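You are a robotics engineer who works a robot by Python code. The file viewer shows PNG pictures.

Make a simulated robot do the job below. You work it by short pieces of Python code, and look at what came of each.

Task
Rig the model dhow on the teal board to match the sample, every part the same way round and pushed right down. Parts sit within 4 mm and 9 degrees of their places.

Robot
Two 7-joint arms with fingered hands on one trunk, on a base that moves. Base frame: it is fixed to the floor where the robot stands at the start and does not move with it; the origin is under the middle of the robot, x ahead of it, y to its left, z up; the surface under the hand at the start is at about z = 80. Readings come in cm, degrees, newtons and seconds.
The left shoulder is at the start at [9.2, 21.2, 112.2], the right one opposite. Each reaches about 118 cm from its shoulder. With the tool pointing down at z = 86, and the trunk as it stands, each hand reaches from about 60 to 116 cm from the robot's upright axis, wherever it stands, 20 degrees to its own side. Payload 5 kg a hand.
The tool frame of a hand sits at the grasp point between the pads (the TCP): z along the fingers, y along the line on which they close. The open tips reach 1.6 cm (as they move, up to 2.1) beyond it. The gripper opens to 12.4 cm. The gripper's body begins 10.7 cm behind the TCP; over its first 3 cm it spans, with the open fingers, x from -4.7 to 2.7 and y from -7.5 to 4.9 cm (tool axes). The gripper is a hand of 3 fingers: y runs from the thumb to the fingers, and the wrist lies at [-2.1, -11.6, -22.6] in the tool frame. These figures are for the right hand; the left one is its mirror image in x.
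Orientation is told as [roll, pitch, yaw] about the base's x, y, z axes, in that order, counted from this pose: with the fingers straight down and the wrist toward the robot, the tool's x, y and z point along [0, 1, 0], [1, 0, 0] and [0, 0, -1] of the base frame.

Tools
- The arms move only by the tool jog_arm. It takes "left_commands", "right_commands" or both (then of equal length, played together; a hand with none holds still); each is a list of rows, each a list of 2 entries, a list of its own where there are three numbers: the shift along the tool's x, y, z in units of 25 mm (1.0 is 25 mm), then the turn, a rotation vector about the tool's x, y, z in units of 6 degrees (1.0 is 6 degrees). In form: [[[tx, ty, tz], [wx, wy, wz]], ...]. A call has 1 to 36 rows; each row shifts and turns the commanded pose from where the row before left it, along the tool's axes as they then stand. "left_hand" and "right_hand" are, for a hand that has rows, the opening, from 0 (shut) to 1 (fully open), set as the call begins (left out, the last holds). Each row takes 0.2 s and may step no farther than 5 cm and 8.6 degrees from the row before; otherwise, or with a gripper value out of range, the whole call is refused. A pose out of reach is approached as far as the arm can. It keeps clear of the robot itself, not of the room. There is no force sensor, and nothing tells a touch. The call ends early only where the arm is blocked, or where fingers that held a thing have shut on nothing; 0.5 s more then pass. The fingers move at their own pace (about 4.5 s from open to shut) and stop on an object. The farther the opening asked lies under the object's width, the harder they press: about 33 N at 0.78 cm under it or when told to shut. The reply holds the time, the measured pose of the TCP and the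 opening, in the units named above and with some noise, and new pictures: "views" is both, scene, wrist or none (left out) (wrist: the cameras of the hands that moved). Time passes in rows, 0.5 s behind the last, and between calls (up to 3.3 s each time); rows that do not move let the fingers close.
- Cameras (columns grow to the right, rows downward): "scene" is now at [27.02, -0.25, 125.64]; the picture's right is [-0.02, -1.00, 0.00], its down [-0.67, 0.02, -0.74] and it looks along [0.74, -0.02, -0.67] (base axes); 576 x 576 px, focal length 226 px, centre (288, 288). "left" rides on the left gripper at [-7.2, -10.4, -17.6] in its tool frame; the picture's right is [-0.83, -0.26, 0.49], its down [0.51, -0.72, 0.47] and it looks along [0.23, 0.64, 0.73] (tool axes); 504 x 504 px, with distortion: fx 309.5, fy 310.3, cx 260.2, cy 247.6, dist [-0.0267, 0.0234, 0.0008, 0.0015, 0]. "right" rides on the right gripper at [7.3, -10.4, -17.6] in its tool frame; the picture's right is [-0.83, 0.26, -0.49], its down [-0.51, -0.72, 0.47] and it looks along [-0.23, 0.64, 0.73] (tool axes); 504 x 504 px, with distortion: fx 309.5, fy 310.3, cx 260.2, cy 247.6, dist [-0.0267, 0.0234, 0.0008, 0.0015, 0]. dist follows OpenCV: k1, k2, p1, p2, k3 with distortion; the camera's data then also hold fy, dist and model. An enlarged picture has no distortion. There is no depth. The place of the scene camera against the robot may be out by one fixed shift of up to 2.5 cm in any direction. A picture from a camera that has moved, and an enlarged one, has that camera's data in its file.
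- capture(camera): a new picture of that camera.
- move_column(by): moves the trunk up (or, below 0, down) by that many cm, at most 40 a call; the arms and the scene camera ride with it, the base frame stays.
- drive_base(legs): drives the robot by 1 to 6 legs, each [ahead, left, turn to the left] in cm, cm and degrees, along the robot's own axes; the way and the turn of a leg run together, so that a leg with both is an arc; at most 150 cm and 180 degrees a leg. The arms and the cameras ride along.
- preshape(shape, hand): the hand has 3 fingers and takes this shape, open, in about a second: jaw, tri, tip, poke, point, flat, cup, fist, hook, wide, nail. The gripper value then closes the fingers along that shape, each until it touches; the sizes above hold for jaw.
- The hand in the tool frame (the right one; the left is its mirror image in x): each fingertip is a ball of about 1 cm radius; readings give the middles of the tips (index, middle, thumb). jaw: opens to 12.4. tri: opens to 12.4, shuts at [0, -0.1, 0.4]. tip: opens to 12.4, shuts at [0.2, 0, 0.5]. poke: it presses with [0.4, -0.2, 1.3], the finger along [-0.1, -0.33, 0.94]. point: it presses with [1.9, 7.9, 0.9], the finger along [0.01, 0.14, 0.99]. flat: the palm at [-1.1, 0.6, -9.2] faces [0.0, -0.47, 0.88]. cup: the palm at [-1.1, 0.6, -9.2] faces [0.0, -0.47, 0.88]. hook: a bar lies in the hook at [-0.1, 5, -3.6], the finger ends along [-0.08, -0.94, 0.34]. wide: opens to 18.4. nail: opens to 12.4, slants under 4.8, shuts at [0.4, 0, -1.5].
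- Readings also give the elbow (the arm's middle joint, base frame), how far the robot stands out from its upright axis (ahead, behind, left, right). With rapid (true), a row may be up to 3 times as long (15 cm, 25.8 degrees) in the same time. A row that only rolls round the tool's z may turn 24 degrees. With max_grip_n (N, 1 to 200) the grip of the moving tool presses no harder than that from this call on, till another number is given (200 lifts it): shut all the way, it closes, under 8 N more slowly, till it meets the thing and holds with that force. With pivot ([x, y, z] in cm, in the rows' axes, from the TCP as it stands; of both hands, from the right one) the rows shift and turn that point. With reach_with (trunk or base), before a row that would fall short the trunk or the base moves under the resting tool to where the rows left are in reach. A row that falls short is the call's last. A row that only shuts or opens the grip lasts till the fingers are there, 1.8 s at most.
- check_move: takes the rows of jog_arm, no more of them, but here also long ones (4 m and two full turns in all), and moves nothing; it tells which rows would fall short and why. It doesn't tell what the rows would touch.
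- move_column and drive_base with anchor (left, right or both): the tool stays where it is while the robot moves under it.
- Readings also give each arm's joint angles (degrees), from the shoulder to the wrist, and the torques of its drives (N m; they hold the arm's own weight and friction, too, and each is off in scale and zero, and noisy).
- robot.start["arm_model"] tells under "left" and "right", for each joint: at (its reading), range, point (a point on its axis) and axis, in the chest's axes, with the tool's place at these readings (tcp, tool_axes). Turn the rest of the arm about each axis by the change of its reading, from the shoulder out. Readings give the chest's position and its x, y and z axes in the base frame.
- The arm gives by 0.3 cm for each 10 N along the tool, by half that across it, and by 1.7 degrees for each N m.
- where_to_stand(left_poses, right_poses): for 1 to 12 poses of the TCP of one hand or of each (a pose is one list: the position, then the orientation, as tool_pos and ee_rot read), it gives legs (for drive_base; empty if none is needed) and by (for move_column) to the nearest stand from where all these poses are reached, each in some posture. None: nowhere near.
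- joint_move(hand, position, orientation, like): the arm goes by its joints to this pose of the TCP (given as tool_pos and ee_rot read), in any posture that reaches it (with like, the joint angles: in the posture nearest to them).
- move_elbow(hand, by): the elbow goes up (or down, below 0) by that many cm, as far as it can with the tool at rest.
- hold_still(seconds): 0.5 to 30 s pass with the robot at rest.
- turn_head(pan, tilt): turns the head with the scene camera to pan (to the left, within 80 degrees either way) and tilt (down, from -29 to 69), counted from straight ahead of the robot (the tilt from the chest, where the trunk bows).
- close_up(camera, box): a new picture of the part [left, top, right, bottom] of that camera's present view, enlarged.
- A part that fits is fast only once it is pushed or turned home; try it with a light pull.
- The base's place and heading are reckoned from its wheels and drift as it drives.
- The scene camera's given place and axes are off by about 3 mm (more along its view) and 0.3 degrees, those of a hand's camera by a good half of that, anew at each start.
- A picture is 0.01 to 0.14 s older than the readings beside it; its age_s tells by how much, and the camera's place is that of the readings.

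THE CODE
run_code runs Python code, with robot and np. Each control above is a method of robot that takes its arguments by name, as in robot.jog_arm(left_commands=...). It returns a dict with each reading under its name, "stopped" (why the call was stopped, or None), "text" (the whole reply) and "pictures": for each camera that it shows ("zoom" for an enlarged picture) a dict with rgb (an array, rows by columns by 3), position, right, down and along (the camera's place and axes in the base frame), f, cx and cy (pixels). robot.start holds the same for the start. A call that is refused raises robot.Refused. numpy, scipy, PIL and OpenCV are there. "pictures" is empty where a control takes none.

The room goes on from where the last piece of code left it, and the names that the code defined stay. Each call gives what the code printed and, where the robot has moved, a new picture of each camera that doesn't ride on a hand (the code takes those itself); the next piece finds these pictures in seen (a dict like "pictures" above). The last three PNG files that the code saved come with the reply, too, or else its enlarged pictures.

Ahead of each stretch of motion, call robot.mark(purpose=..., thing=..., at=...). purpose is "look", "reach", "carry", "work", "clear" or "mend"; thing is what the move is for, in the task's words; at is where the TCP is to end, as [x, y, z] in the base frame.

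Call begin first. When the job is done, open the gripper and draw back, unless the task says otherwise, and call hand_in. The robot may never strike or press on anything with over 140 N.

Request:
begin()

```text
The code runs in /workdir/runs/start0.
clock: 0.0
left_tool_pos: [78.62, 31.47, 114.93]
left_ee_rot: [0.0, 0.0, 0.0]
left_width: 12.36
left_shape: jaw
left_fingertips: [[-0.93, 7.09, 0.47], [1.61, 7.06, 0.49], [0.02, -7.25, 0.2]]
left_joint angles: [103.5, 37.4, -21.4, 100.6, 48.0, -115.2, 26.0]
left_joint torques: [37.86, 6.9, 10.4, 4.71, -0.49, 1.1, -0.28]
left_elbow: [46.6, 49.31, 101.45]
right_tool_pos: [69.1, -32.31, 116.46]
right_ee_rot: [0.0, 0.0, 0.0]
right_width: 12.36
right_shape: jaw
right_fingertips: [[0.95, 7.12, 0.36], [-1.61, 7.22, 0.47], [0.04, -7.25, 0.2]]
right_joint angles: [111.4, 56.4, -35.9, 113.2, -110.4, 107.5, -139.0]
right_joint torques: [35.01, 7.83, 14.51, -2.29, -0.74, -1.67, 0.23]
right_elbow: [37.19, -59.98, 108.84]
trunk travel left (down, up): [-31.2, 25.1]
robot x, y, heading: [-0.49, -0.1, -0.2]
stands out: [88.2, 29.2, 58.5, 69.5]
chest position: [7.64, -0.01, 113.32]
chest axes: [[0.8251, 0.0, -0.5649], [0.0, 1.0, 0.0], [0.5649, 0.0, 0.8251]]
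head pan, tilt: [-1.4, 42.2]
at 0 s; pictures: scene
```

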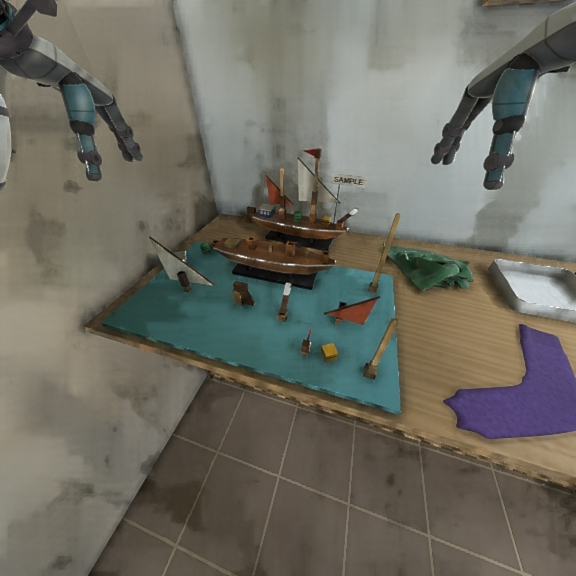

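```python
from PIL import Image
import json
print({k:v for k,v in robot.start.items() if k not in('pictures','text')})
p=robot.start['pictures']['scene']
print({k:v for k,v in p.items() if k!='rgb'})
def zoom(cam,box,name):
    r=robot.close_up(camera=cam,box=box)
    z=r['pictures']['zoom']
    Image.fromarray(z['rgb']).save(name+'.png')
    return z
z1=zoom('scene',[230,135,370,275],'z1')
z2=zoom('scene',[200,200,350,350],'z2')
z3=zoom('scene',[120,190,420,420],'z3')
print({k:v for k,v in z1.items() if k!='rgb'}, z1['rgb'].shape)
```

```text
{'stopped': None, 'clock': 0.0, 'left_tool_pos': [78.62, 31.47, 114.93], 'left_ee_rot': [0.0, 0.0, 0.0], 'left_width': 12.36, 'left_shape': 'jaw', 'left_fingertips': [[-0.93, 7.09, 0.47], [1.61, 7.06, 0.49], [0.02, -7.25, 0.2]], 'left_joint angles': [103.5, 37.4, -21.4, 100.6, 48.0, -115.2, 26.0], 'left_joint torques': [37.86, 6.9, 10.4, 4.71, -0.49, 1.1, -0.28], 'left_elbow': [46.6, 49.31, 101.45], 'right_tool_pos': [69.1, -32.31, 116.46], 'right_ee_rot': [0.0, 0.0, 0.0], 'right_width': 12.36, 'right_shape': 'jaw', 'right_fingertips': [[0.95, 7.12, 0.36], [-1.61, 7.22, 0.47], [0.04, -7.25, 0.2]], 'right_joint angles': [111.4, 56.4, -35.9, 113.2, -110.4, 107.5, -139.0], 'right_joint torques': [35.01, 7.83, 14.51, -2.29, -0.74, -1.67, 0.23], 'right_elbow': [37.19, -59.98, 108.84], 'trunk travel left (down, up)': [-31.2, 25.1], 'robot x, y, heading': [-0.49, -0.1, -0.2], 'stands out': [88.2, 29.2, 58.5, 69.5], 'chest position': [7.64, -0.01, 113.32], 'chest axes': [[0.8251, 0.0, -0.5649], [0.0, 1.0, 0.0], [0.5649, 0.0, 0.8251]], 'head pan, tilt': [-1.4, 42.2], 'arm_model': {'left': {'at': [103.5, 37.36, -21.45, 100.58, 48.02, -115.17, 26.05], 'range': [[-66.0, 170.0], [-23.0, 147.0], [-147.0, 147.0], [2.0, 144.0], [-164.0, 164.0], [-115.0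, 115.0], [-172.0, 172.0]], 'point': [[2.0, 12.79, 0.0], [2.0, 21.17, 0.0], [13.09, 29.88, 2.66], [38.97, 49.16, 12.31], [39.67, 45.5, 26.41], [35.36, 33.57, 53.63], [40.57, 33.57, 51.87]], 'axis': [[0.0, -1.0, 0.0], [-0.2334, 0.0, 0.9724], [-0.7729, -0.6068, -0.1855], [0.6346, -0.7398, -0.2237], [0.1434, 0.3972, -0.9065], [-0.1401, -0.8986, -0.4159], [-0.9477, 0.0, 0.3192]], 'slides': [False, False, False, False, False, False, False], 'tcp': [57.65, 31.43, 41.56], 'tool_axes': [[-0.0001, 1.0, -0.0003], [0.8253, 0.0002, 0.5647], [0.5647, -0.0002, -0.8253]]}, 'right': {'at': [111.42, 56.4, -35.94, 113.15, -110.44, 107.52, -138.97], 'range': [[-66.0, 170.0], [-23.0, 147.0], [-147.0, 147.0], [2.0, 144.0], [-164.0, 164.0], [-115.0, 115.0], [-172.0, 172.0]], 'point': [[2.0, -12.8, 0.0], [2.0, -21.17, 0.0], [9.39, -33.13, 2.9], [27.22, -59.85, 13.02], [28.36, -53.3, 25.99], [26.67, -34.49, 49.34], [31.89, -34.5, 47.59]], 'axis': [[0.0, -1.0, 0.0], [0.3652, 0.0, -0.9309], [0.5152, -0.8329, 0.2021], [-0.8421, -0.4481, 0.3001], [-0.056, 0.6261, 0.7777], [-0.2085, 0.7544, -0.6224], [0.948, -0.0006, -0.3183]], 'slides': [False, False, False, False, False, False, False], 'tcp': [48.98, -32.37, 37.29], 'tool_axes': [[0.0006, 1.0, -0.0001], [0.8247, -0.0004, 0.5655], [0.5655, -0.0004, -0.8247]]}}}
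{'position': array([ 27.02,  -0.25, 125.64]), 'right': array([-0.0246, -0.9997,  0.    ]), 'down': array([-0.671 ,  0.0165, -0.7413]), 'along': array([ 0.7411, -0.0183, -0.6712]), 'f': 225.6, 'cx': 288.0, 'cy': 288.0, 'age_s': 0.042}
{'position': array([ 27.02,  -0.25, 125.64]), 'right': array([-0.0246, -0.9997,  0.    ]), 'down': array([-0.671 ,  0.0165, -0.7413]), 'along': array([ 0.7411, -0.0183, -0.6712]), 'f': 928.4, 'cx': 238.6, 'cy': 629.5, 'age_s': 0.042} (576, 576, 3)
at 0 s; pictures: z1.png, z2.png, z3.png
```

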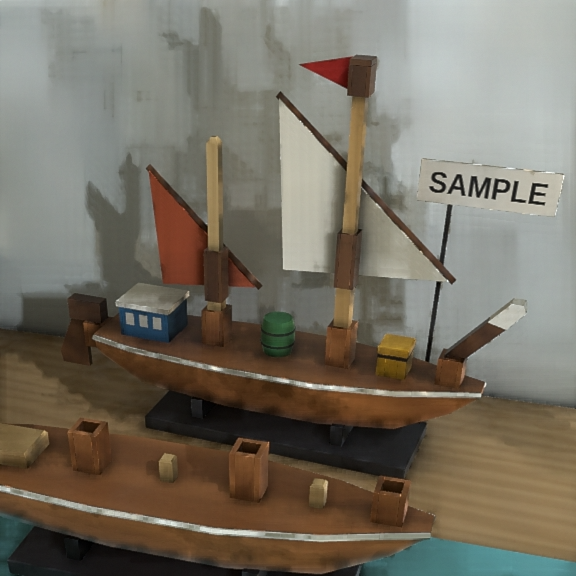

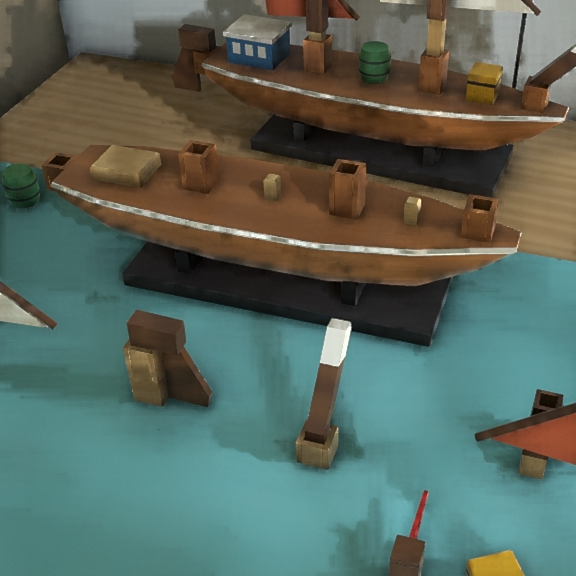

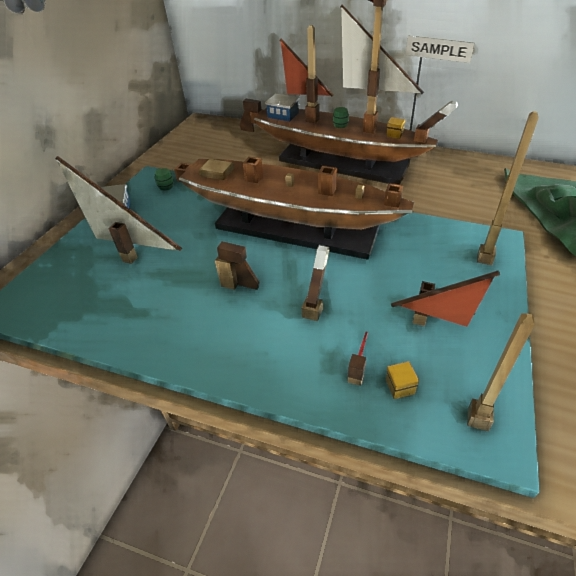

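```python
Z={}
Z['a']=zoom('scene',[140,220,220,300],'z1')
Z['b']=zoom('scene',[220,260,300,340],'z2')
Z['c']=zoom('scene',[295,285,385,375],'z3')
```

```text
at 0 s; pictures: z1.png, z2.png, z3.png
```

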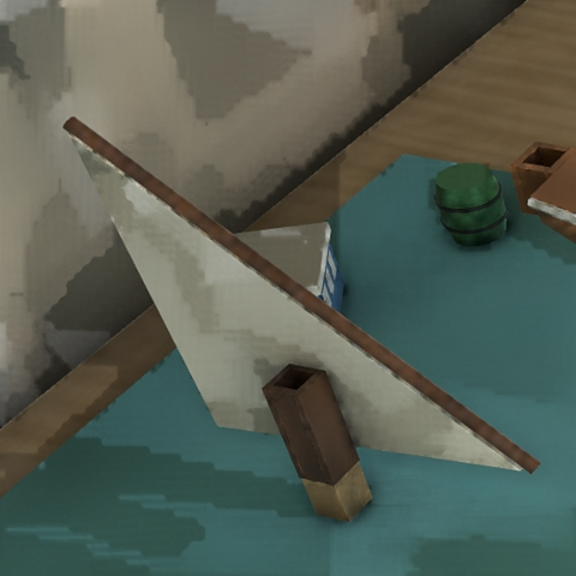

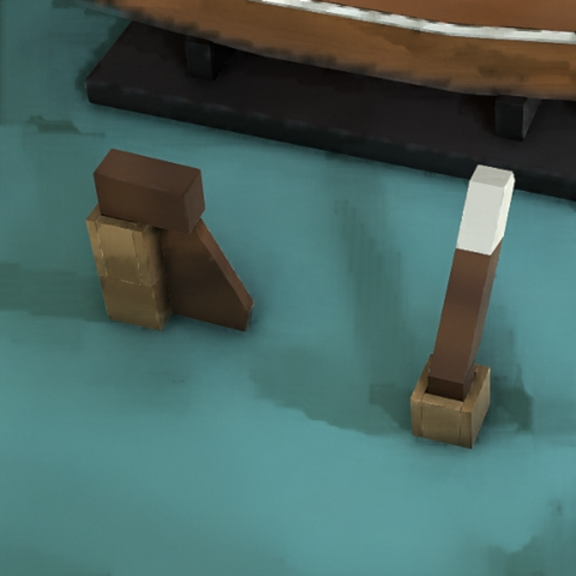

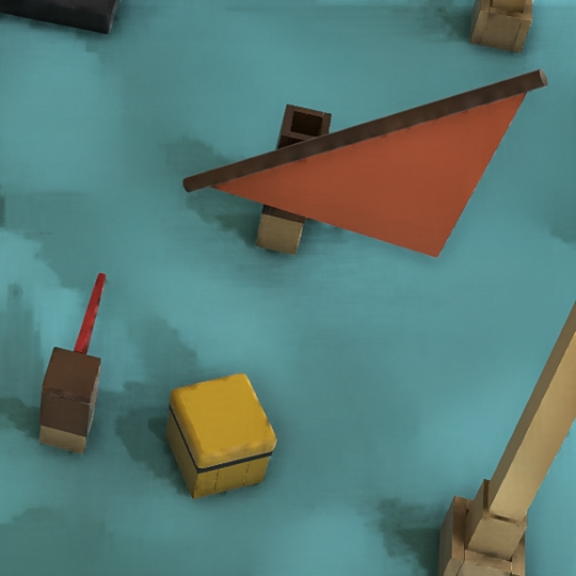

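```python
Z['d']=zoom('scene',[340,205,430,295],'z1')
Z['e']=zoom('scene',[335,305,415,385],'z2')
Z['f']=zoom('scene',[240,160,320,240],'z3')
```

```text
at 0 s; pictures: z1.png, z2.png, z3.png
```

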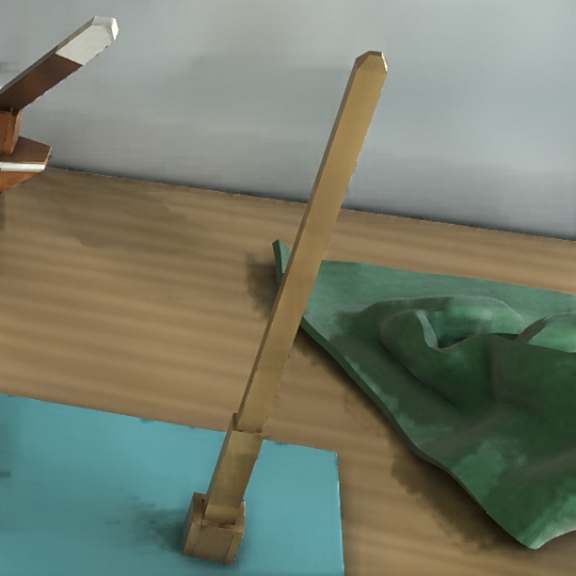

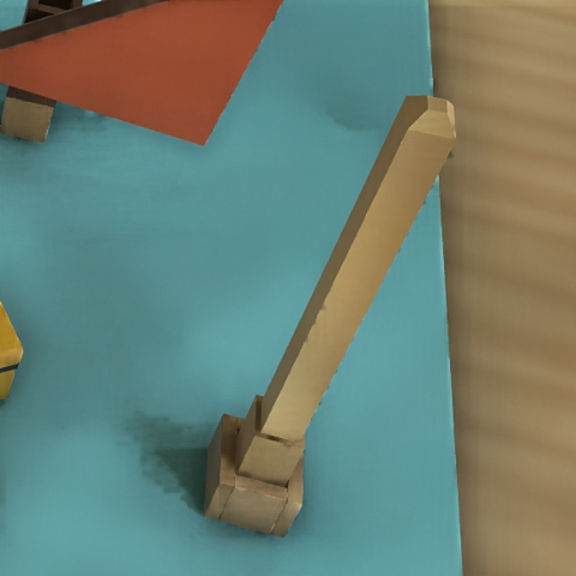

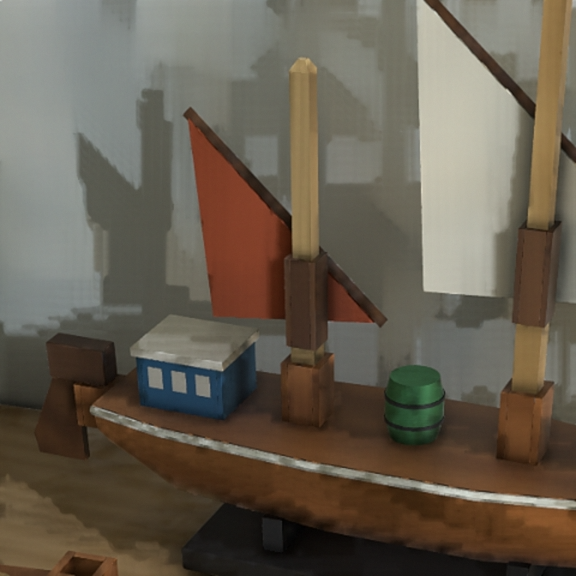

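```python
def cap(cam,name=None):
    r=robot.capture(camera=cam)
    z=r['pictures'][cam]
    if name: Image.fromarray(z['rgb']).save(name+'.png')
    return z
L0=cap('left','l');R0=cap('right','r')
Z['g']=zoom('scene',[285,140,385,240],'z3')
for z in (L0,R0): print({k:v for k,v in z.items() if k!='rgb'})
```

```text
{'position': array([ 68.12,  24.13, 132.73]), 'right': array([-0.2604, -0.8309, -0.4918]), 'down': array([-0.7223,  0.5056, -0.4718]), 'along': array([ 0.6407,  0.2323, -0.7318]), 'f': 309.5, 'cx': 260.2, 'cy': 247.6, 'fy': 310.3, 'dist': array([-0.0267,  0.0234,  0.0008,  0.0015,  0.    ]), 'model': 'radial', 'age_s': 0.045}
{'position': array([ 58.53, -25.28, 134.09]), 'right': array([ 0.2604, -0.8303,  0.4928]), 'down': array([-0.7202, -0.5069, -0.4737]), 'along': array([ 0.6431, -0.2316, -0.73  ]), 'f': 309.5, 'cx': 260.2, 'cy': 247.6, 'fy': 310.3, 'dist': array([-0.0267,  0.0234,  0.0008,  0.0015,  0.    ]), 'model': 'radial', 'age_s': 0.027}
at 0 s; pictures: l.png, r.png, z3.png
```

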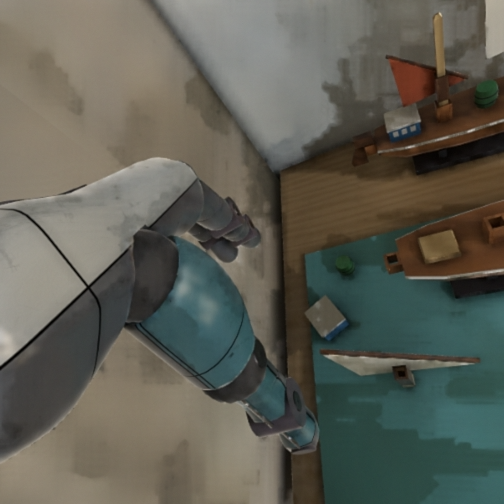

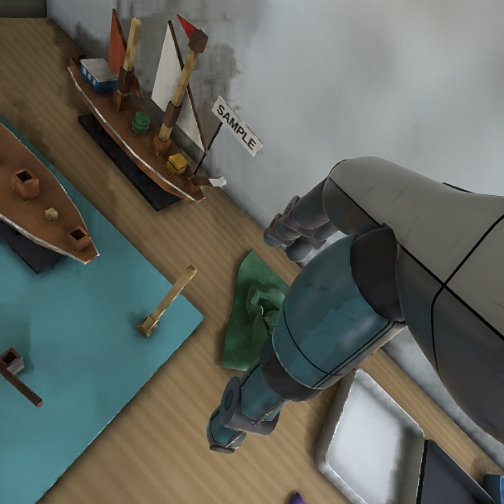

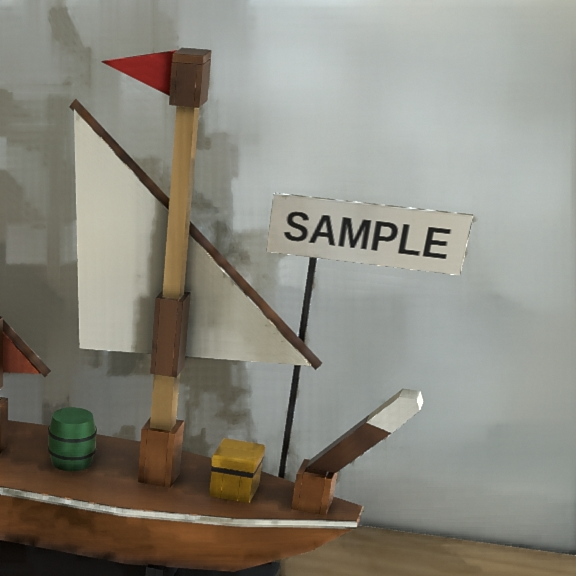

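```python
Z['l1']=zoom('left',[290,235,410,355],'z1')
Z['l2']=zoom('left',[374,180,504,310],'z2')
Z['l3']=zoom('left',[344,60,464,180],'z3')
for k in ('l1','l2','l3'): print({k:v for k,v in Z[k].items() if k!='rgb'})
```

```text
{'position': array([ 68.12,  24.13, 132.73]), 'right': array([-0.2604, -0.8309, -0.4918]), 'down': array([-0.7223,  0.5056, -0.4718]), 'along': array([ 0.6407,  0.2323, -0.7318]), 'f': 1293.9, 'cx': -124.7, 'cy': 53.6, 'age_s': 0.045}
{'position': array([ 68.12,  24.13, 132.73]), 'right': array([-0.2604, -0.8309, -0.4918]), 'down': array([-0.7223,  0.5056, -0.4718]), 'along': array([ 0.6407,  0.2323, -0.7318]), 'f': 1192.6, 'cx': -439.4, 'cy': 262.6, 'age_s': 0.045}
{'position': array([ 68.12,  24.13, 132.73]), 'right': array([-0.2604, -0.8309, -0.4918]), 'down': array([-0.7223,  0.5056, -0.4718]), 'along': array([ 0.6407,  0.2323, -0.7318]), 'f': 1289.4, 'cx': -349.7, 'cy': 785.8, 'age_s': 0.045}
at 0 s; pictures: z1.png, z2.png, z3.png
```

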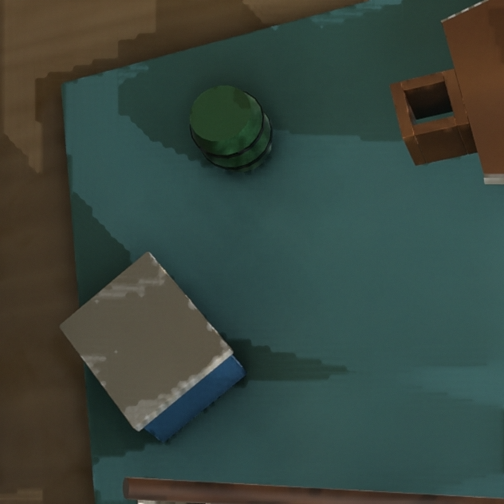

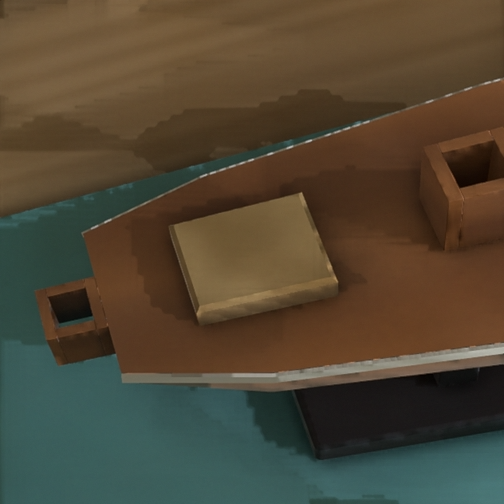

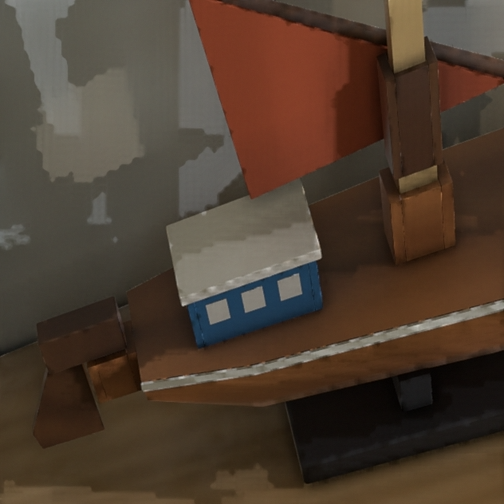

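```python
Z['r1']=zoom('right',[0,160,120,280],'z1')
Z['r2']=zoom('right',[60,0,260,220],'z2')
Z['r3']=zoom('right',[120,250,220,350],'z3')
for k in ('r1','r2','r3'): print({k:v for k,v in Z[k].items() if k!='rgb'})
```

```text
{'position': array([ 58.53, -25.28, 134.09]), 'right': array([ 0.2604, -0.8303,  0.4928]), 'down': array([-0.7202, -0.5069, -0.4737]), 'along': array([ 0.6431, -0.2316, -0.73  ]), 'f': 1278.7, 'cx': 1087.0, 'cy': 367.4, 'age_s': 0.027}
{'position': array([ 58.53, -25.28, 134.09]), 'right': array([ 0.2604, -0.8303,  0.4928]), 'down': array([-0.7202, -0.5069, -0.4737]), 'along': array([ 0.6431, -0.2316, -0.73  ]), 'f': 703.0, 'cx': 482.1, 'cy': 566.4, 'age_s': 0.027}
{'position': array([ 58.53, -25.28, 134.09]), 'right': array([ 0.2604, -0.8303,  0.4928]), 'down': array([-0.7202, -0.5069, -0.4737]), 'along': array([ 0.6431, -0.2316, -0.73  ]), 'f': 1541.9, 'cx': 704.2, 'cy': -9.9, 'age_s': 0.027}
at 0 s; pictures: z1.png, z2.png, z3.png
```

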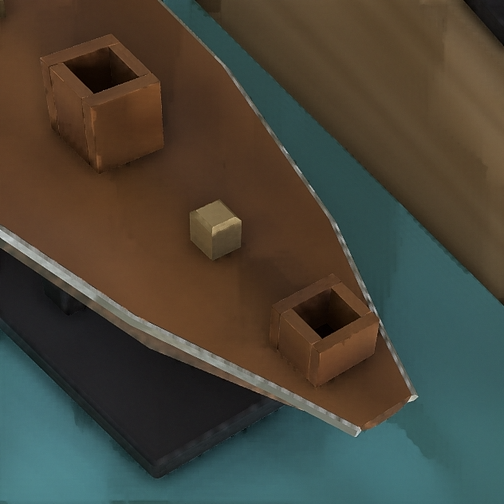

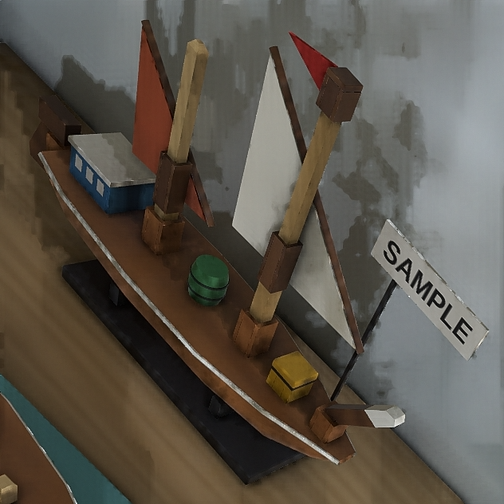

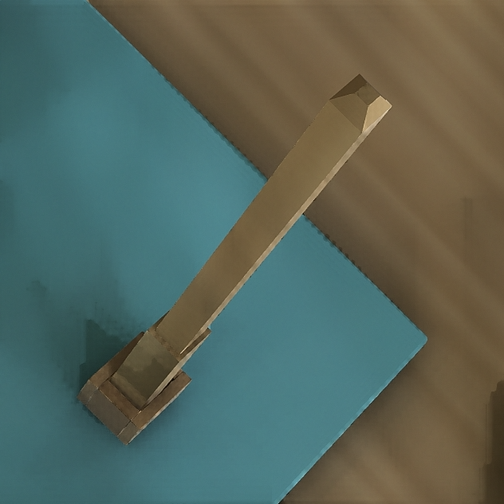

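```python
import cv2
from scipy.spatial.transform import Rotation as Rot
from scipy.optimize import least_squares
from PIL import ImageDraw
np.set_printoptions(precision=2,suppress=True,linewidth=160)
def camR(p): return np.array([p['right'],p['down'],p['along']],float)
def ray(p,u,v):
    if 'dist' in p:
        K=np.array([[p['f'],0,p['cx']],[0,p['fy'],p['cy']],[0,0,1]])
        x,y=cv2.undistortPoints(np.array([[[u,v]]],float),K,np.array(p['dist'])).ravel()
    else: x,y=(u-p['cx'])/p['f'],(v-p['cy'])/p.get('fy',p['f'])
    d=camR(p).T@np.array([x,y,1.]); return np.array(p['position'],float),d/np.linalg.norm(d)
def proj(p,P):
    P=np.atleast_2d(np.array(P,float)); c=(P-p['position'])@camR(p).T
    if 'dist' in p:
        K=np.array([[p['f'],0,p['cx']],[0,p['fy'],p['cy']],[0,0,1]])
        return cv2.projectPoints(c,np.zeros(3),np.zeros(3),K,np.array(p['dist']))[0].reshape(-1,2)
    return np.c_[c[:,0]/c[:,2]*p['f']+p['cx'],c[:,1]/c[:,2]*p.get('fy',p['f'])+p['cy']]
def onz(p,u,v,z):
    o,d=ray(p,u,v); return o+d*(z-o[2])/d[2]
def tri(*obs):
    A=np.zeros((3,3));b=np.zeros(3);rs=[ray(*o) for o in obs]
    for o,d in rs:
        M=np.eye(3)-np.outer(d,d);A+=M;b+=M@o
    X=np.linalg.solve(A,b)
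    return X,[round(float(np.linalg.norm(np.cross(X-o,d))),2) for o,d in rs]
Z['s1']=zoom('scene',[208,222,260,274],'z1')
Z['s2']=zoom('scene',[282,226,340,284],'z2')
Z['s3']=zoom('scene',[242,222,300,280],'z3')
print('mizzen top sample',tri((Z['f'],303,60),(Z['r2'],197,42)),tri((L0,438,14),(Z['r2'],197,42)))
print('board far left',tri((Z['a'],403,153),(Z['l1'],63,82)))
print('board far right',tri((Z['d'],338,452),(Z['r3'],427,339)))
print('mast top',tri((Z['d'],374,53),(Z['r3'],367,88)))
```

```text
mizzen top sample (array([114.67,  -0.16, 103.69]), [0.3, 0.3]) (array([110.83,  -1.71, 105.85]), [0.17, 0.17])
board far left (array([105.09,  32.69,  80.7 ]), [0.87, 0.87])
board far right (array([ 85.01, -37.09,  77.8 ]), [0.22, 0.22])
mast top (array([ 78.28, -28.11, 102.6 ]), [0.2, 0.2])
at 0 s; pictures: z1.png, z2.png, z3.png
```

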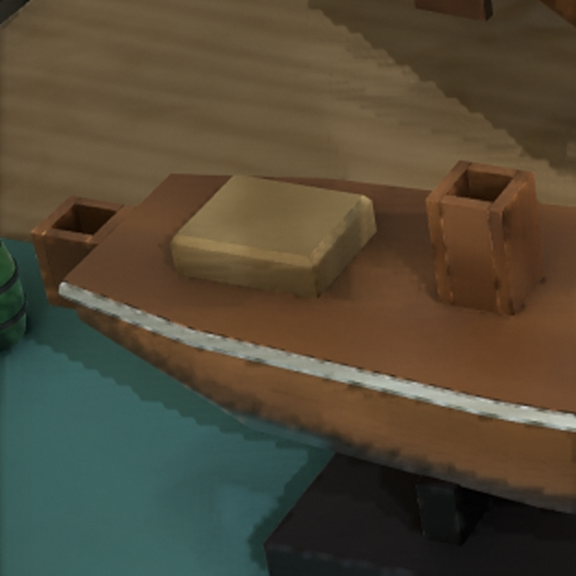

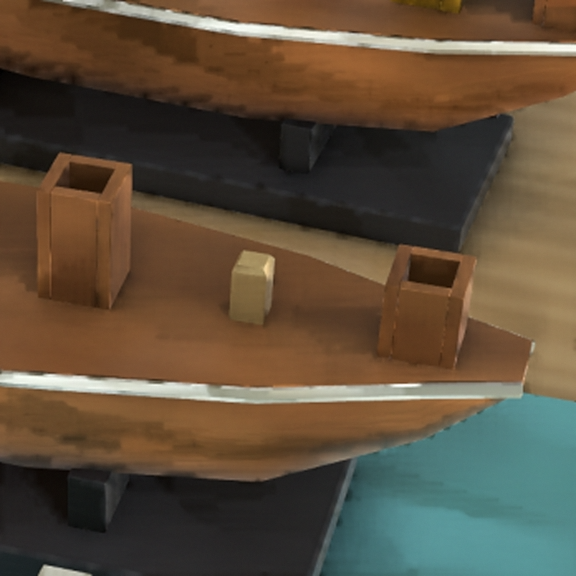

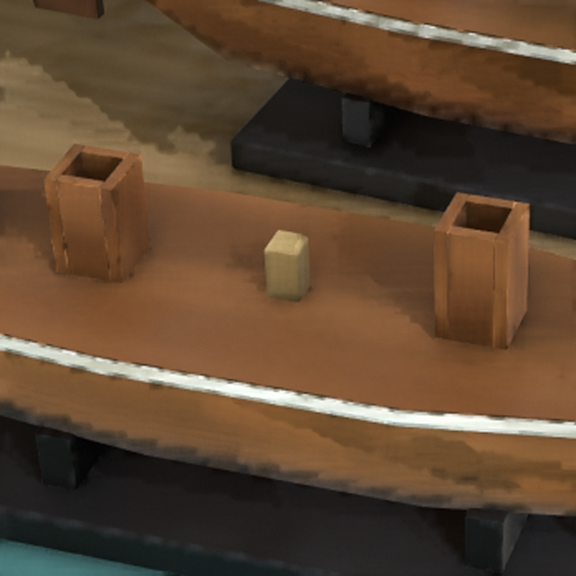

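```python
Z['L0']=L0;Z['R0']=R0
def camof(k): return 'L' if k[0] in 'lL' else 'R' if k[0] in 'rR' else 'S'
C={
'sternF':[('s1',170,173),('l2',83,233)],'sternN':[('s1',62,284),('l2',122,374)],
'rudFA':[('s1',75,197),('l2',36,290)],'rudNA':[('s1',32,232),('l2',48,335)],
'cabNFb':[('s1',318,297),('l2',338,295)],'cabNAb':[('s1',176,275),('l2',201,325)],
'mizFA':[('s1',461,161),('l2',424,146)],'mizNA':[('s1',427,196),('l2',448,197)],'mizNAb':[('s1',437,301),('l2',445,251)],
'baseNA':[('s1',266,541),('l2',316,448)],
'mainFA':[('s2',59,153),('r1',111,34)],'mainFF':[('s2',132,163),('r1',161,81)],'mainNF':[('s2',111,202),('r1',89,108)],'mainNA':[('s2',37,191),('r1',40,59)],'mainNFb':[('s2',110,309),('r1',101,173)],
'bowFA':[('s2',399,245),('r1',331,273)],'bowFF':[('s2',476,256),('r1',379,318)],'bowNF':[('s2',464,297),('r1',319,353)],'bowNA':[('s2',385,286),('r1',271,307)],'bowNFb':[('s2',455,367),('r1',318,387)],
'tipF':[('s2',534,342),('r1',417,396)],'tipN':[('s2',523,386),('r1',359,433)],
'smiz':[('f',303,60),('r2',197,42),('L0',438,14)],
'scNA':[('f',131,350),('l3',181,297),('r2',69,135)],'scNF':[('f',222,362),('l3',322,251),('r2',108,182)],'scFA':[('f',174,316),('l3',167,228),('r2',120,133)],
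'bFL':[('a',403,153),('l1',63,82)],'bFR':[('d',338,452),('r3',427,339)],'mastTop':[('d',374,53),('r3',367,88)],
}
names=list(C)
def corr(p,x):
    q=dict(p);R=Rot.from_rotvec(np.radians(x[3:6])).as_matrix()
    q['position']=np.array(p['position'])+x[:3]
    for k in('right','down','along'):q[k]=R@np.array(p[k])
    return q
X0=np.array([tri(*[(Z[k],u,v) for k,u,v in C[n]])[0] for n in names])
def res(x):
    cs={'S':x[:6],'L':x[6:12],'R':x[12:18]};X=x[18:].reshape(-1,3);r=[]
    for n,P in zip(names,X):
        for k,u,v in C[n]:
            r+=list((proj(corr(Z[k],cs[camof(k)]),P)[0]-[u,v])/1.5)
    r+=list(x[:3]/1.5)+list(x[3:6]/0.3)+list(x[6:9]/.17)+list(x[9:12]/.17)+list(x[12:15]/.17)+list(x[15:18]/.17)
    return np.array(r)
s=least_squares(res,np.r_[np.zeros(18),X0.ravel()],loss='soft_l1')
print(s.x[:18].reshape(3,6),np.abs(s.fun).max())
PT=dict(zip(names,s.x[18:].reshape(-1,3)))
for n in names: print(n,PT[n])
cS,cL,cR=s.x[:18].reshape(3,6)
```

```text
[[ 0.76 -2.03  1.14  0.07 -0.03  0.35]
 [ 0.    0.02  0.06 -0.07 -0.13  0.01]
 [-0.01 -0.   -0.07 -0.01  0.16 -0.11]] 2.044146914709662
sternF [93.22 17.48 89.92]
sternN [87.47 19.34 89.78]
rudFA [92.14 20.05 89.77]
rudNA [90.07 20.73 89.89]
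cabNFb [86.43 12.16 89.91]
cabNAb [87.69 16.23 89.9 ]
mizFA [88.21  8.1  93.02]
mizNA [86.26  8.77 93.09]
mizNAb [86.05  8.86 90.  ]
baseNA [84.51 14.42 83.04]
mainFA [84.54 -3.27 93.38]
mainFF [83.91 -5.35 93.4 ]
mainNF [81.75 -4.67 93.45]
mainNA [82.47 -2.62 93.39]
mainNFb [81.89 -4.69 89.8 ]
bowFA [ 81.37 -12.78  92.19]
bowFF [ 80.73 -14.84  92.22]
bowNF [ 78.63 -14.19  92.28]
bowNA [ 79.32 -12.14  92.18]
bowNFb [ 78.69 -14.24  89.89]
tipF [ 80.21 -16.77  89.62]
tipN [ 78.04 -16.08  89.66]
smiz [110.92  -1.81 105.75]
scNA [112.55   7.58  91.42]
scNF [110.19   2.7   91.61]
scFA [116.92   5.76  91.38]
bFL [105.05  31.82  81.83]
bFR [ 82.82 -36.46  81.67]
mastTop [ 76.4  -28.06 105.1 ]
at 0 s; pictures: none, as the robot has not moved
```

```python
CC={'scene':cS,'left':cL,'right':cR}
Zc={k:corr(v,{'S':cS,'L':cL,'R':cR}[camof(k)]) for k,v in Z.items()}
def zs(k,box,name):
    Z[k]=zoom('scene',box,name);Zc[k]=corr(Z[k],cS)
zs('h1',[226,276,262,312],'z1')
zs('h2',[264,280,308,324],'z2')
zs('h3',[296,322,344,370],'z3')
TH=-17.9
def Rz(a): return Rot.from_euler('z',a,degrees=True).as_matrix()
O=np.mean([PT[k] for k in('mainFA','mainFF','mainNF','mainNA')],0);O[2]=0
def toB(P): return (np.array(P,float)-O)@Rz(TH)
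def toW(P): return np.array(P,float)@Rz(TH).T+O
print(O)
for n in names: print(n,toB(PT[n]))
```

```text
[83.17 -3.98  0.  ]
sternF [ 2.97 23.51 89.92]
sternN [-3.07 23.52 89.78]
rudFA [ 1.15 25.63 89.77]
rudNA [-1.02 25.64 89.89]
cabNFb [-1.85 16.37 89.91]
cabNAb [-1.91 20.63 89.9 ]
mizFA [ 1.08 13.04 93.02]
mizNA [-0.98 13.08 93.09]
mizNAb [-1.2 13.1 90. ]
baseNA [-4.38 17.92 83.04]
mainFA [ 1.09  1.09 93.38]
mainFF [ 1.12 -1.08 93.4 ]
mainNF [-1.14 -1.1  93.45]
mainNA [-1.08  1.08 93.39]
mainNFb [-1.   -1.06 89.8 ]
bowFA [ 1.   -8.92 92.19]
bowFF [  1.02 -11.09  92.22]
bowNF [ -1.18 -11.11  92.28]
bowNA [-1.15 -8.95 92.18]
bowNFb [ -1.11 -11.14  89.89]
tipF [  1.12 -13.08  89.62]
tipN [ -1.16 -13.09  89.66]
smiz [ 25.74  10.6  105.75]
scNA [24.41 20.03 91.42]
scNF [23.66 14.66 91.61]
scFA [29.12 19.65 91.38]
bFL [ 9.82 40.79 81.83]
bFR [  9.65 -31.02  81.67]
mastTop [  0.96 -24.99 105.1 ]
at 0 s; pictures: z1.png, z2.png, z3.png
```

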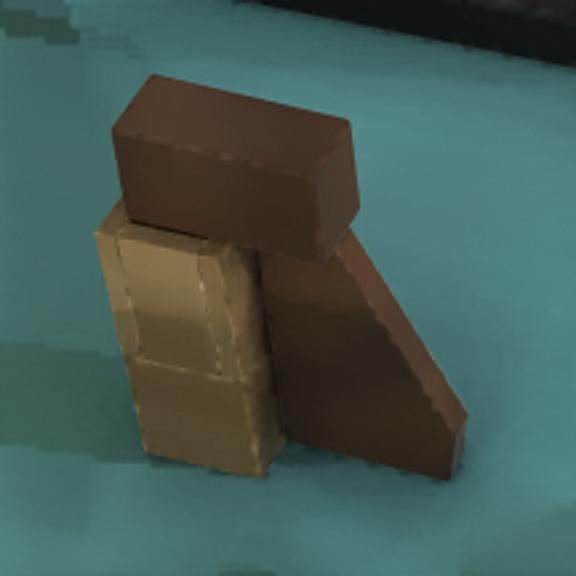

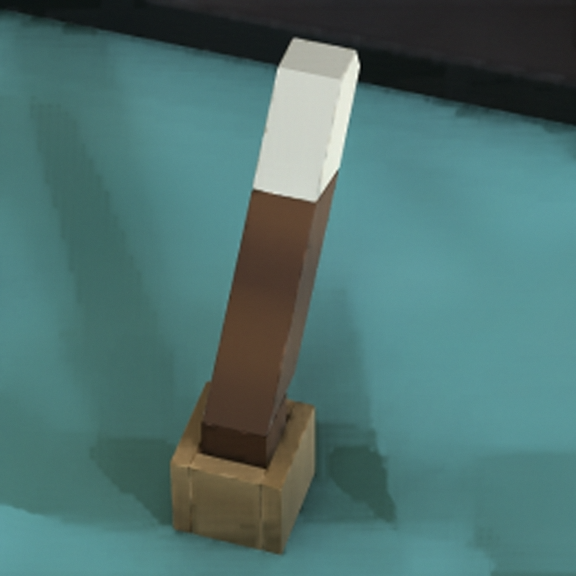

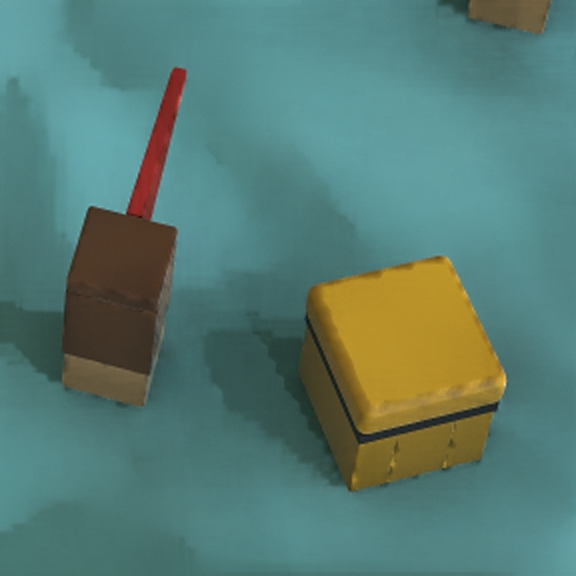

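```python
ZB=81.8
def g(k,u,v,z=ZB): return toB(onz(Zc[k],u,v,z))
def hz(k,u,v,PB):
    o,d=ray(Zc[k],u,v);W=toW(PB);t=((W[:2]-o[:2])@d[:2])/(d[:2]@d[:2]);return toB(o+t*d)
def onx(k,u,v,x):
    o,d=ray(Zc[k],u,v);o=toB(o);d=d@Rz(TH);return o+d*(x-o[0])/d[0]
def ony(k,u,v,y):
    o,d=ray(Zc[k],u,v);o=toB(o);d=d@Rz(TH);return o+d*(y-o[1])/d[1]
def T(*obs):
    X,e=tri(*[(Zc[k],u,v) for k,u,v in obs]);return toB(X),e
print('rudder holder',g('h1',145,453),g('h1',263,478),g('h1',285,438));a=g('h1',145,453);print(hz('h1',96,234,a))
x=a[0]+1.1
print(' head',[onx('h1',u,v,x-0.8) for u,v in[(112,129),(315,175),(328,262),(127,219)]],[onx('h1',u,v,x+0.8) for u,v in[(153,74),(350,119)]],onx('h1',450,480,x-.4))
print('bowsprit holder',g('h2',174,530),g('h2',282,554));a=g('h2',282,554);print(hz('h2',280,484,a))
y=a[1]+1.1
print([ony('h2',u,v,y-.6) for u,v in[(266,467),(266,433),(318,201),(341,80),(357,50)]],[ony('h2',u,v,y+.6) for u,v in[(202,453),(202,421),(253,189),(278,67),(294,38)]])
print('flag',g('h3',63,387),g('h3',145,406));a=g('h3',145,406);t=hz('h3',157,308,a);print(hz('h3',149,374,a),t,[g('h3',u,v,t[2]) for u,v in[(66,289),(90,206),(177,226),(180,70)]])
print('crate',g('h3',352,491),g('h3',483,460),g('h3',299,370));a=g('h3',352,491);t=hz('h3',364,415,a);print(t,[g('h3',u,v,t[2]) for u,v in[(308,287),(447,255),(508,381)]])
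print('mizzen mast',g('e',204,514),g('e',285,537));a=g('e',285,537);print(hz('e',302,507,a));c=a+[1.1,1.1,0];print(hz('e',436,104,c))
print('main mast',g('d',182,555),g('d',233,565));a=g('d',233,565);print(hz('d',243,533,a));c=a+[1.1,1.1,0];print(hz('d',374,53,c))
print(T(('d',182,555),('r3',80,399)),T(('d',233,565),('r3',127,444)))
print('red sail',g('c',256,244),g('c',296,254));a=g('c',296,254);c=a+[.9,.9,0];print(hz('c',306,123,c))
print('white sail',g('a',318,516),g('a',351,522),g('a',373,496));a=g('a',351,522);print(hz('a',335,486,a),hz('a',299,392,a));t=hz('a',299,392,a);print([g('a',u,v,t[2]) for u,v in[(263,387),(291,364),(326,371)]])
print('white yard',T(('a',68,123),('L0',321,352)),T(('a',536,467),('L0',479,361)))
print('barrel',T(('a',464,183),('l1',225,117)))
print('cabin',T(('a',329,223),('l1',150,252)),T(('a',320,290),('l1',234,354)))
print('pegs',g('s3',267,296,89.85),g('s3',299,301,89.85),g('s2',230,319,89.85),g('s2',264,325,89.85),T(('s2',254,258),('r1',215,211)))
```

```text
rudder holder [-16.26  11.06  81.8 ] [-16.22   8.86  81.8 ] [-15.24   8.91  81.8 ]
[-16.25  11.05  86.93]
 head [array([-15.96,  10.51,  89.09]), array([-15.96,   7.01,  89.01]), array([-15.96,   7.04,  87.13]), array([-15.96,  10.6 ,  87.12])] [array([-14.36,  10.63,  88.9 ]), array([-14.36,   7.16,  88.8 ])] [-15.56   5.66  82.07]
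bowsprit holder [-18.33  -1.92  81.8 ] [-18.29  -4.12  81.8 ]
[-18.3   -4.11  83.88]
[array([-17.67,  -3.62,  83.51]), array([-17.64,  -3.62,  84.45]), array([-14.21,  -3.62,  87.41]), array([-12.68,  -3.62,  89.22]), array([-11.58,  -3.62,  89.06])] [array([-17.94,  -2.42,  83.81]), array([-17.87,  -2.42,  84.65]), array([-14.53,  -2.42,  87.7 ]), array([-12.87,  -2.42,  89.41]), array([-11.84,  -2.42,  89.28])]
flag [-26.   -10.22  81.8 ] [-25.95 -11.77  81.8 ]
[-25.95 -11.78  82.89] [-25.94 -11.8   85.03] [array([-26.03, -10.15,  85.03]), array([-24.19, -10.14,  85.03]), array([-24.15, -11.76,  85.03]), array([-20.66, -11.04,  85.03])]
crate [-26.54 -15.75  81.8 ] [-25.24 -17.94  81.8 ] [-24.37 -14.37  81.8 ]
[-26.54 -15.68  84.33] [array([-24.26, -14.27,  84.33]), array([-22.84, -16.59,  84.33]), array([-25.14, -18.  ,  84.33])]
mizzen mast [-27.29 -23.81  81.8 ] [-27.33 -26.05  81.8 ]
[-27.33 -26.07  83.59]
[-26.22 -24.94  99.17]
main mast [ -0.44 -23.88  81.8 ] [ -0.46 -26.11  81.8 ]
[ -0.45 -26.05  83.73]
[  0.65 -24.97 105.21]
(array([ -0.17, -23.99,  81.54]), [0.06, 0.06]) (array([ -0.2 , -26.16,  81.58]), [0.01, 0.01])
red sail [-14.92 -16.2   81.8 ] [-14.97 -17.78  81.8 ]
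[-14.08 -17.05  88.12]
white sail [-15.93  27.63  81.8 ] [-15.85  26.13  81.8 ] [-14.24  26.2   81.8 ]
[-15.89  26.16  83.78] [-15.83  26.11  88.51]
[array([-15.96,  27.6 ,  88.51]), array([-14.45,  27.48,  88.51]), array([-14.43,  25.92,  88.51])]
white yard (array([-13.7,  34.1,  97.4]), [0.01, 0.01]) (array([-13.87,  18.1 ,  85.09]), [0.05, 0.05])
barrel (array([ 4.23, 32.74, 84.67]), [0.02, 0.02])
cabin (array([-1.2 , 36.47, 85.01]), [0.02, 0.02]) (array([-5.89, 33.69, 84.9 ]), [0.06, 0.06])
pegs [-0.49  6.52 89.85] [-0.47  5.51 89.85] [-0.58 -4.55 89.85] [-0.59 -5.55 89.85] (array([-0.01, -4.99, 91.67]), [0.03, 0.03])
at 0 s; pictures: none, as the robot has not moved
```

```python
Z['S0']=robot.start['pictures']['scene'];Zc['S0']=corr(Z['S0'],cS)
print('floor/wall',g('S0',208,376,0),g('S0',87,576,0),g('S0',150,470,0))
print('table',g('S0',84,329,80.6),g('S0',219,214,80.6),g('S0',576,478,80.6),g('S0',576,262,80.6),g('L0',279,170,80.6),g('L0',292,504,80.6))
print('robot',toB([0,0,0]),'lh',toB(robot.start['left_tool_pos']),'rh',toB(robot.start['right_tool_pos']),toB(robot.start['left_elbow']))
zs('hl',[0,0,200,200],'z1');zs('hr',[386,5,576,195],'z2')
Z['l4']=zoom('left',[310,290,490,470],'z3');Zc['l4']=corr(Z['l4'],cL)
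print('sample: flag',T(('g',193,53),('r2',341,80)),'white peak',T(('g',74,103),('r2',275,48)),'tack',T(('g',319,366),('r2',360,353)),'red peak',T(('f',187,111),('r2',146,20)),T(('f',384,323),('r2',210,226)))
AM=robot.start['arm_model']
def fk(side,q,chest,pts=False):
    m=AM[side];R=np.eye(3);t=np.zeros(3);P=[]
    for i in range(7):
        p=np.array(m['point'][i]);a=np.array(m['axis'][i]);a=a/np.linalg.norm(a)
        P.append(R@p+t)
        th=np.radians(q[i]-m['at'][i]);K=np.array([[0,-a[2],a[1]],[a[2],0,-a[0]],[-a[1],a[0],0]])
        Ri=np.eye(3)+np.sin(th)*K+(1-np.cos(th))*K@K
        t=R@(p-Ri@p)+t;R=R@Ri
    cp,cR_=chest
    pos=cp+cR_@(R@np.array(m['tcp'])+t);Rt=cR_@R@np.array(m['tool_axes']).T
    if pts: return pos,Rt,np.array([cp+cR_@p for p in P])
    return pos,Rt
def chest_of(r): return np.array(r['chest position']),np.array(r['chest axes']).T
last=robot.start
for sd in('left','right'): print(fk(sd,last[sd+'_joint angles'],chest_of(last),True))
```

```text
floor/wall [-6.16 47.94  0.  ] [-82.13  49.01   0.  ] [-51.81  49.06   0.  ]
table [-34.24  44.63  80.6 ] [36.67 46.4  80.6 ] [-34.06 -57.03  80.6 ] [ 37.5  -92.81  80.6 ] [38.16 46.54 80.6 ] [-29.98  46.29  80.6 ]
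robot [-80.37 -21.77   0.  ] lh [-15.22  32.34 114.93] rh [ -4.68 -31.28 116.46] [-51.18  39.47 101.45]
sample: flag (array([ 24.3 ,  -1.54, 112.16]), [0.07, 0.07]) white peak (array([ 27.04,   5.55, 108.9 ]), [0.01, 0.01]) tack (array([ 25.32, -10.36,  96.36]), [0.05, 0.05]) red peak (array([ 28.08,  17.51, 102.38]), [0.01, 0.01]) (array([26.61,  6.71, 93.45]), [0.02, 0.02])
(array([ 78.66,  31.49, 115.08]), array([[-0.,  1.,  0.],
       [ 1.,  0.,  0.],
       [ 0.,  0., -1.]]), array([[  9.29,  12.78, 112.19],
       [  9.29,  21.16, 112.19],
       [ 19.94,  29.88, 108.12],
       [ 46.73,  49.18, 101.47],
       [ 55.26,  45.53, 112.72],
       [ 67.07,  33.61, 137.62],
       [ 70.38,  33.62, 133.23]]))
(array([ 69.09, -32.35, 116.43]), array([[-0.,  1.,  0.],
       [ 1.,  0., -0.],
       [-0.,  0., -1.]]), array([[  9.29, -12.81, 112.19],
       [  9.29, -21.18, 112.19],
       [ 17.03, -33.14, 110.41],
       [ 37.45, -59.86, 108.68],
       [ 45.71, -53.31, 118.74],
       [ 57.48, -34.49, 138.97],
       [ 60.8 , -34.49, 134.58]]))
at 0 s; pictures: z1.png, z2.png, z3.png
```

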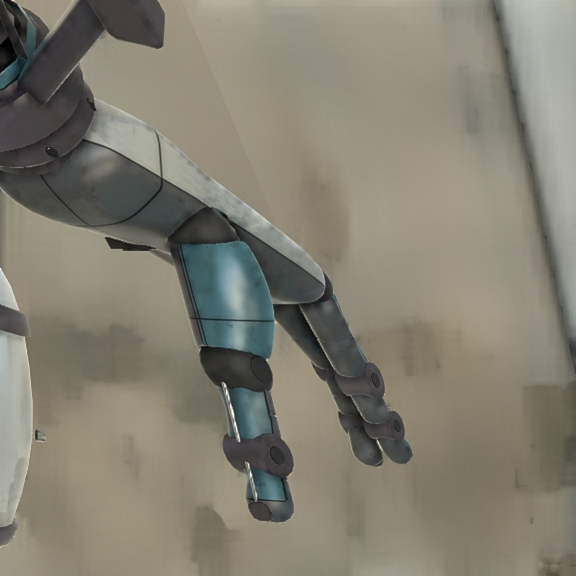

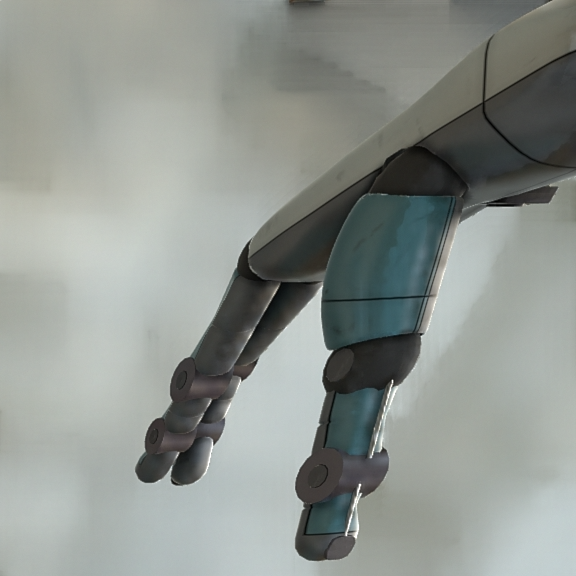

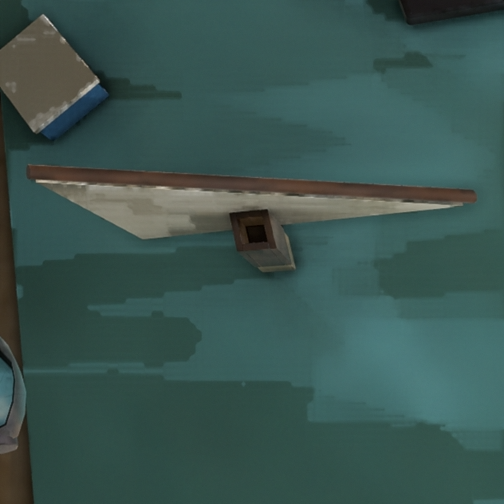

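```python
def zh(k,cam,box,name):
    Z[k]=zoom(cam,box,name);Zc[k]=corr(Z[k],CC[cam])
zh('l5','left',[330,250,360,280],'z1')
zs('h4',[196,236,220,260],'z2')
zs('h5',[261,238,283,260],'z3')
r=robot.check_move(right_commands=[[[0,0,4],[0,0,-10]]])
print(r)
```

```text
{'stopped': None, 'text': 'right hand would fall short: row 1 (row 1: joint 7 at its end (1 is at the shoulder); short by 4.3 cm and 25.0 degrees; another posture of the arm reaches the last pose; with reach_with the robot looks for a place from which the rows are in reach)\nright fingertips at the last pose, as now bent (base frame): [[71.8, -25.8, 106.0], [74.0, -26.9, 105.9], [65.5, -38.6, 106.2]]', 'right hand would fall short': 'row 1 (row 1: joint 7 at its end (1 is at the shoulder); short by 4.3 cm and 25.0 degrees; another posture of the arm reaches the last pose; with reach_with the robot looks for a place from which the rows are in reach)', 'right fingertips at the last pose, as now bent (base frame)': [[71.8, -25.8, 106.0], [74.0, -26.9, 105.9], [65.5, -38.6, 106.2]], 'pictures': {}}
at 0 s; pictures: scene, z1.png, z2.png, z3.png
```

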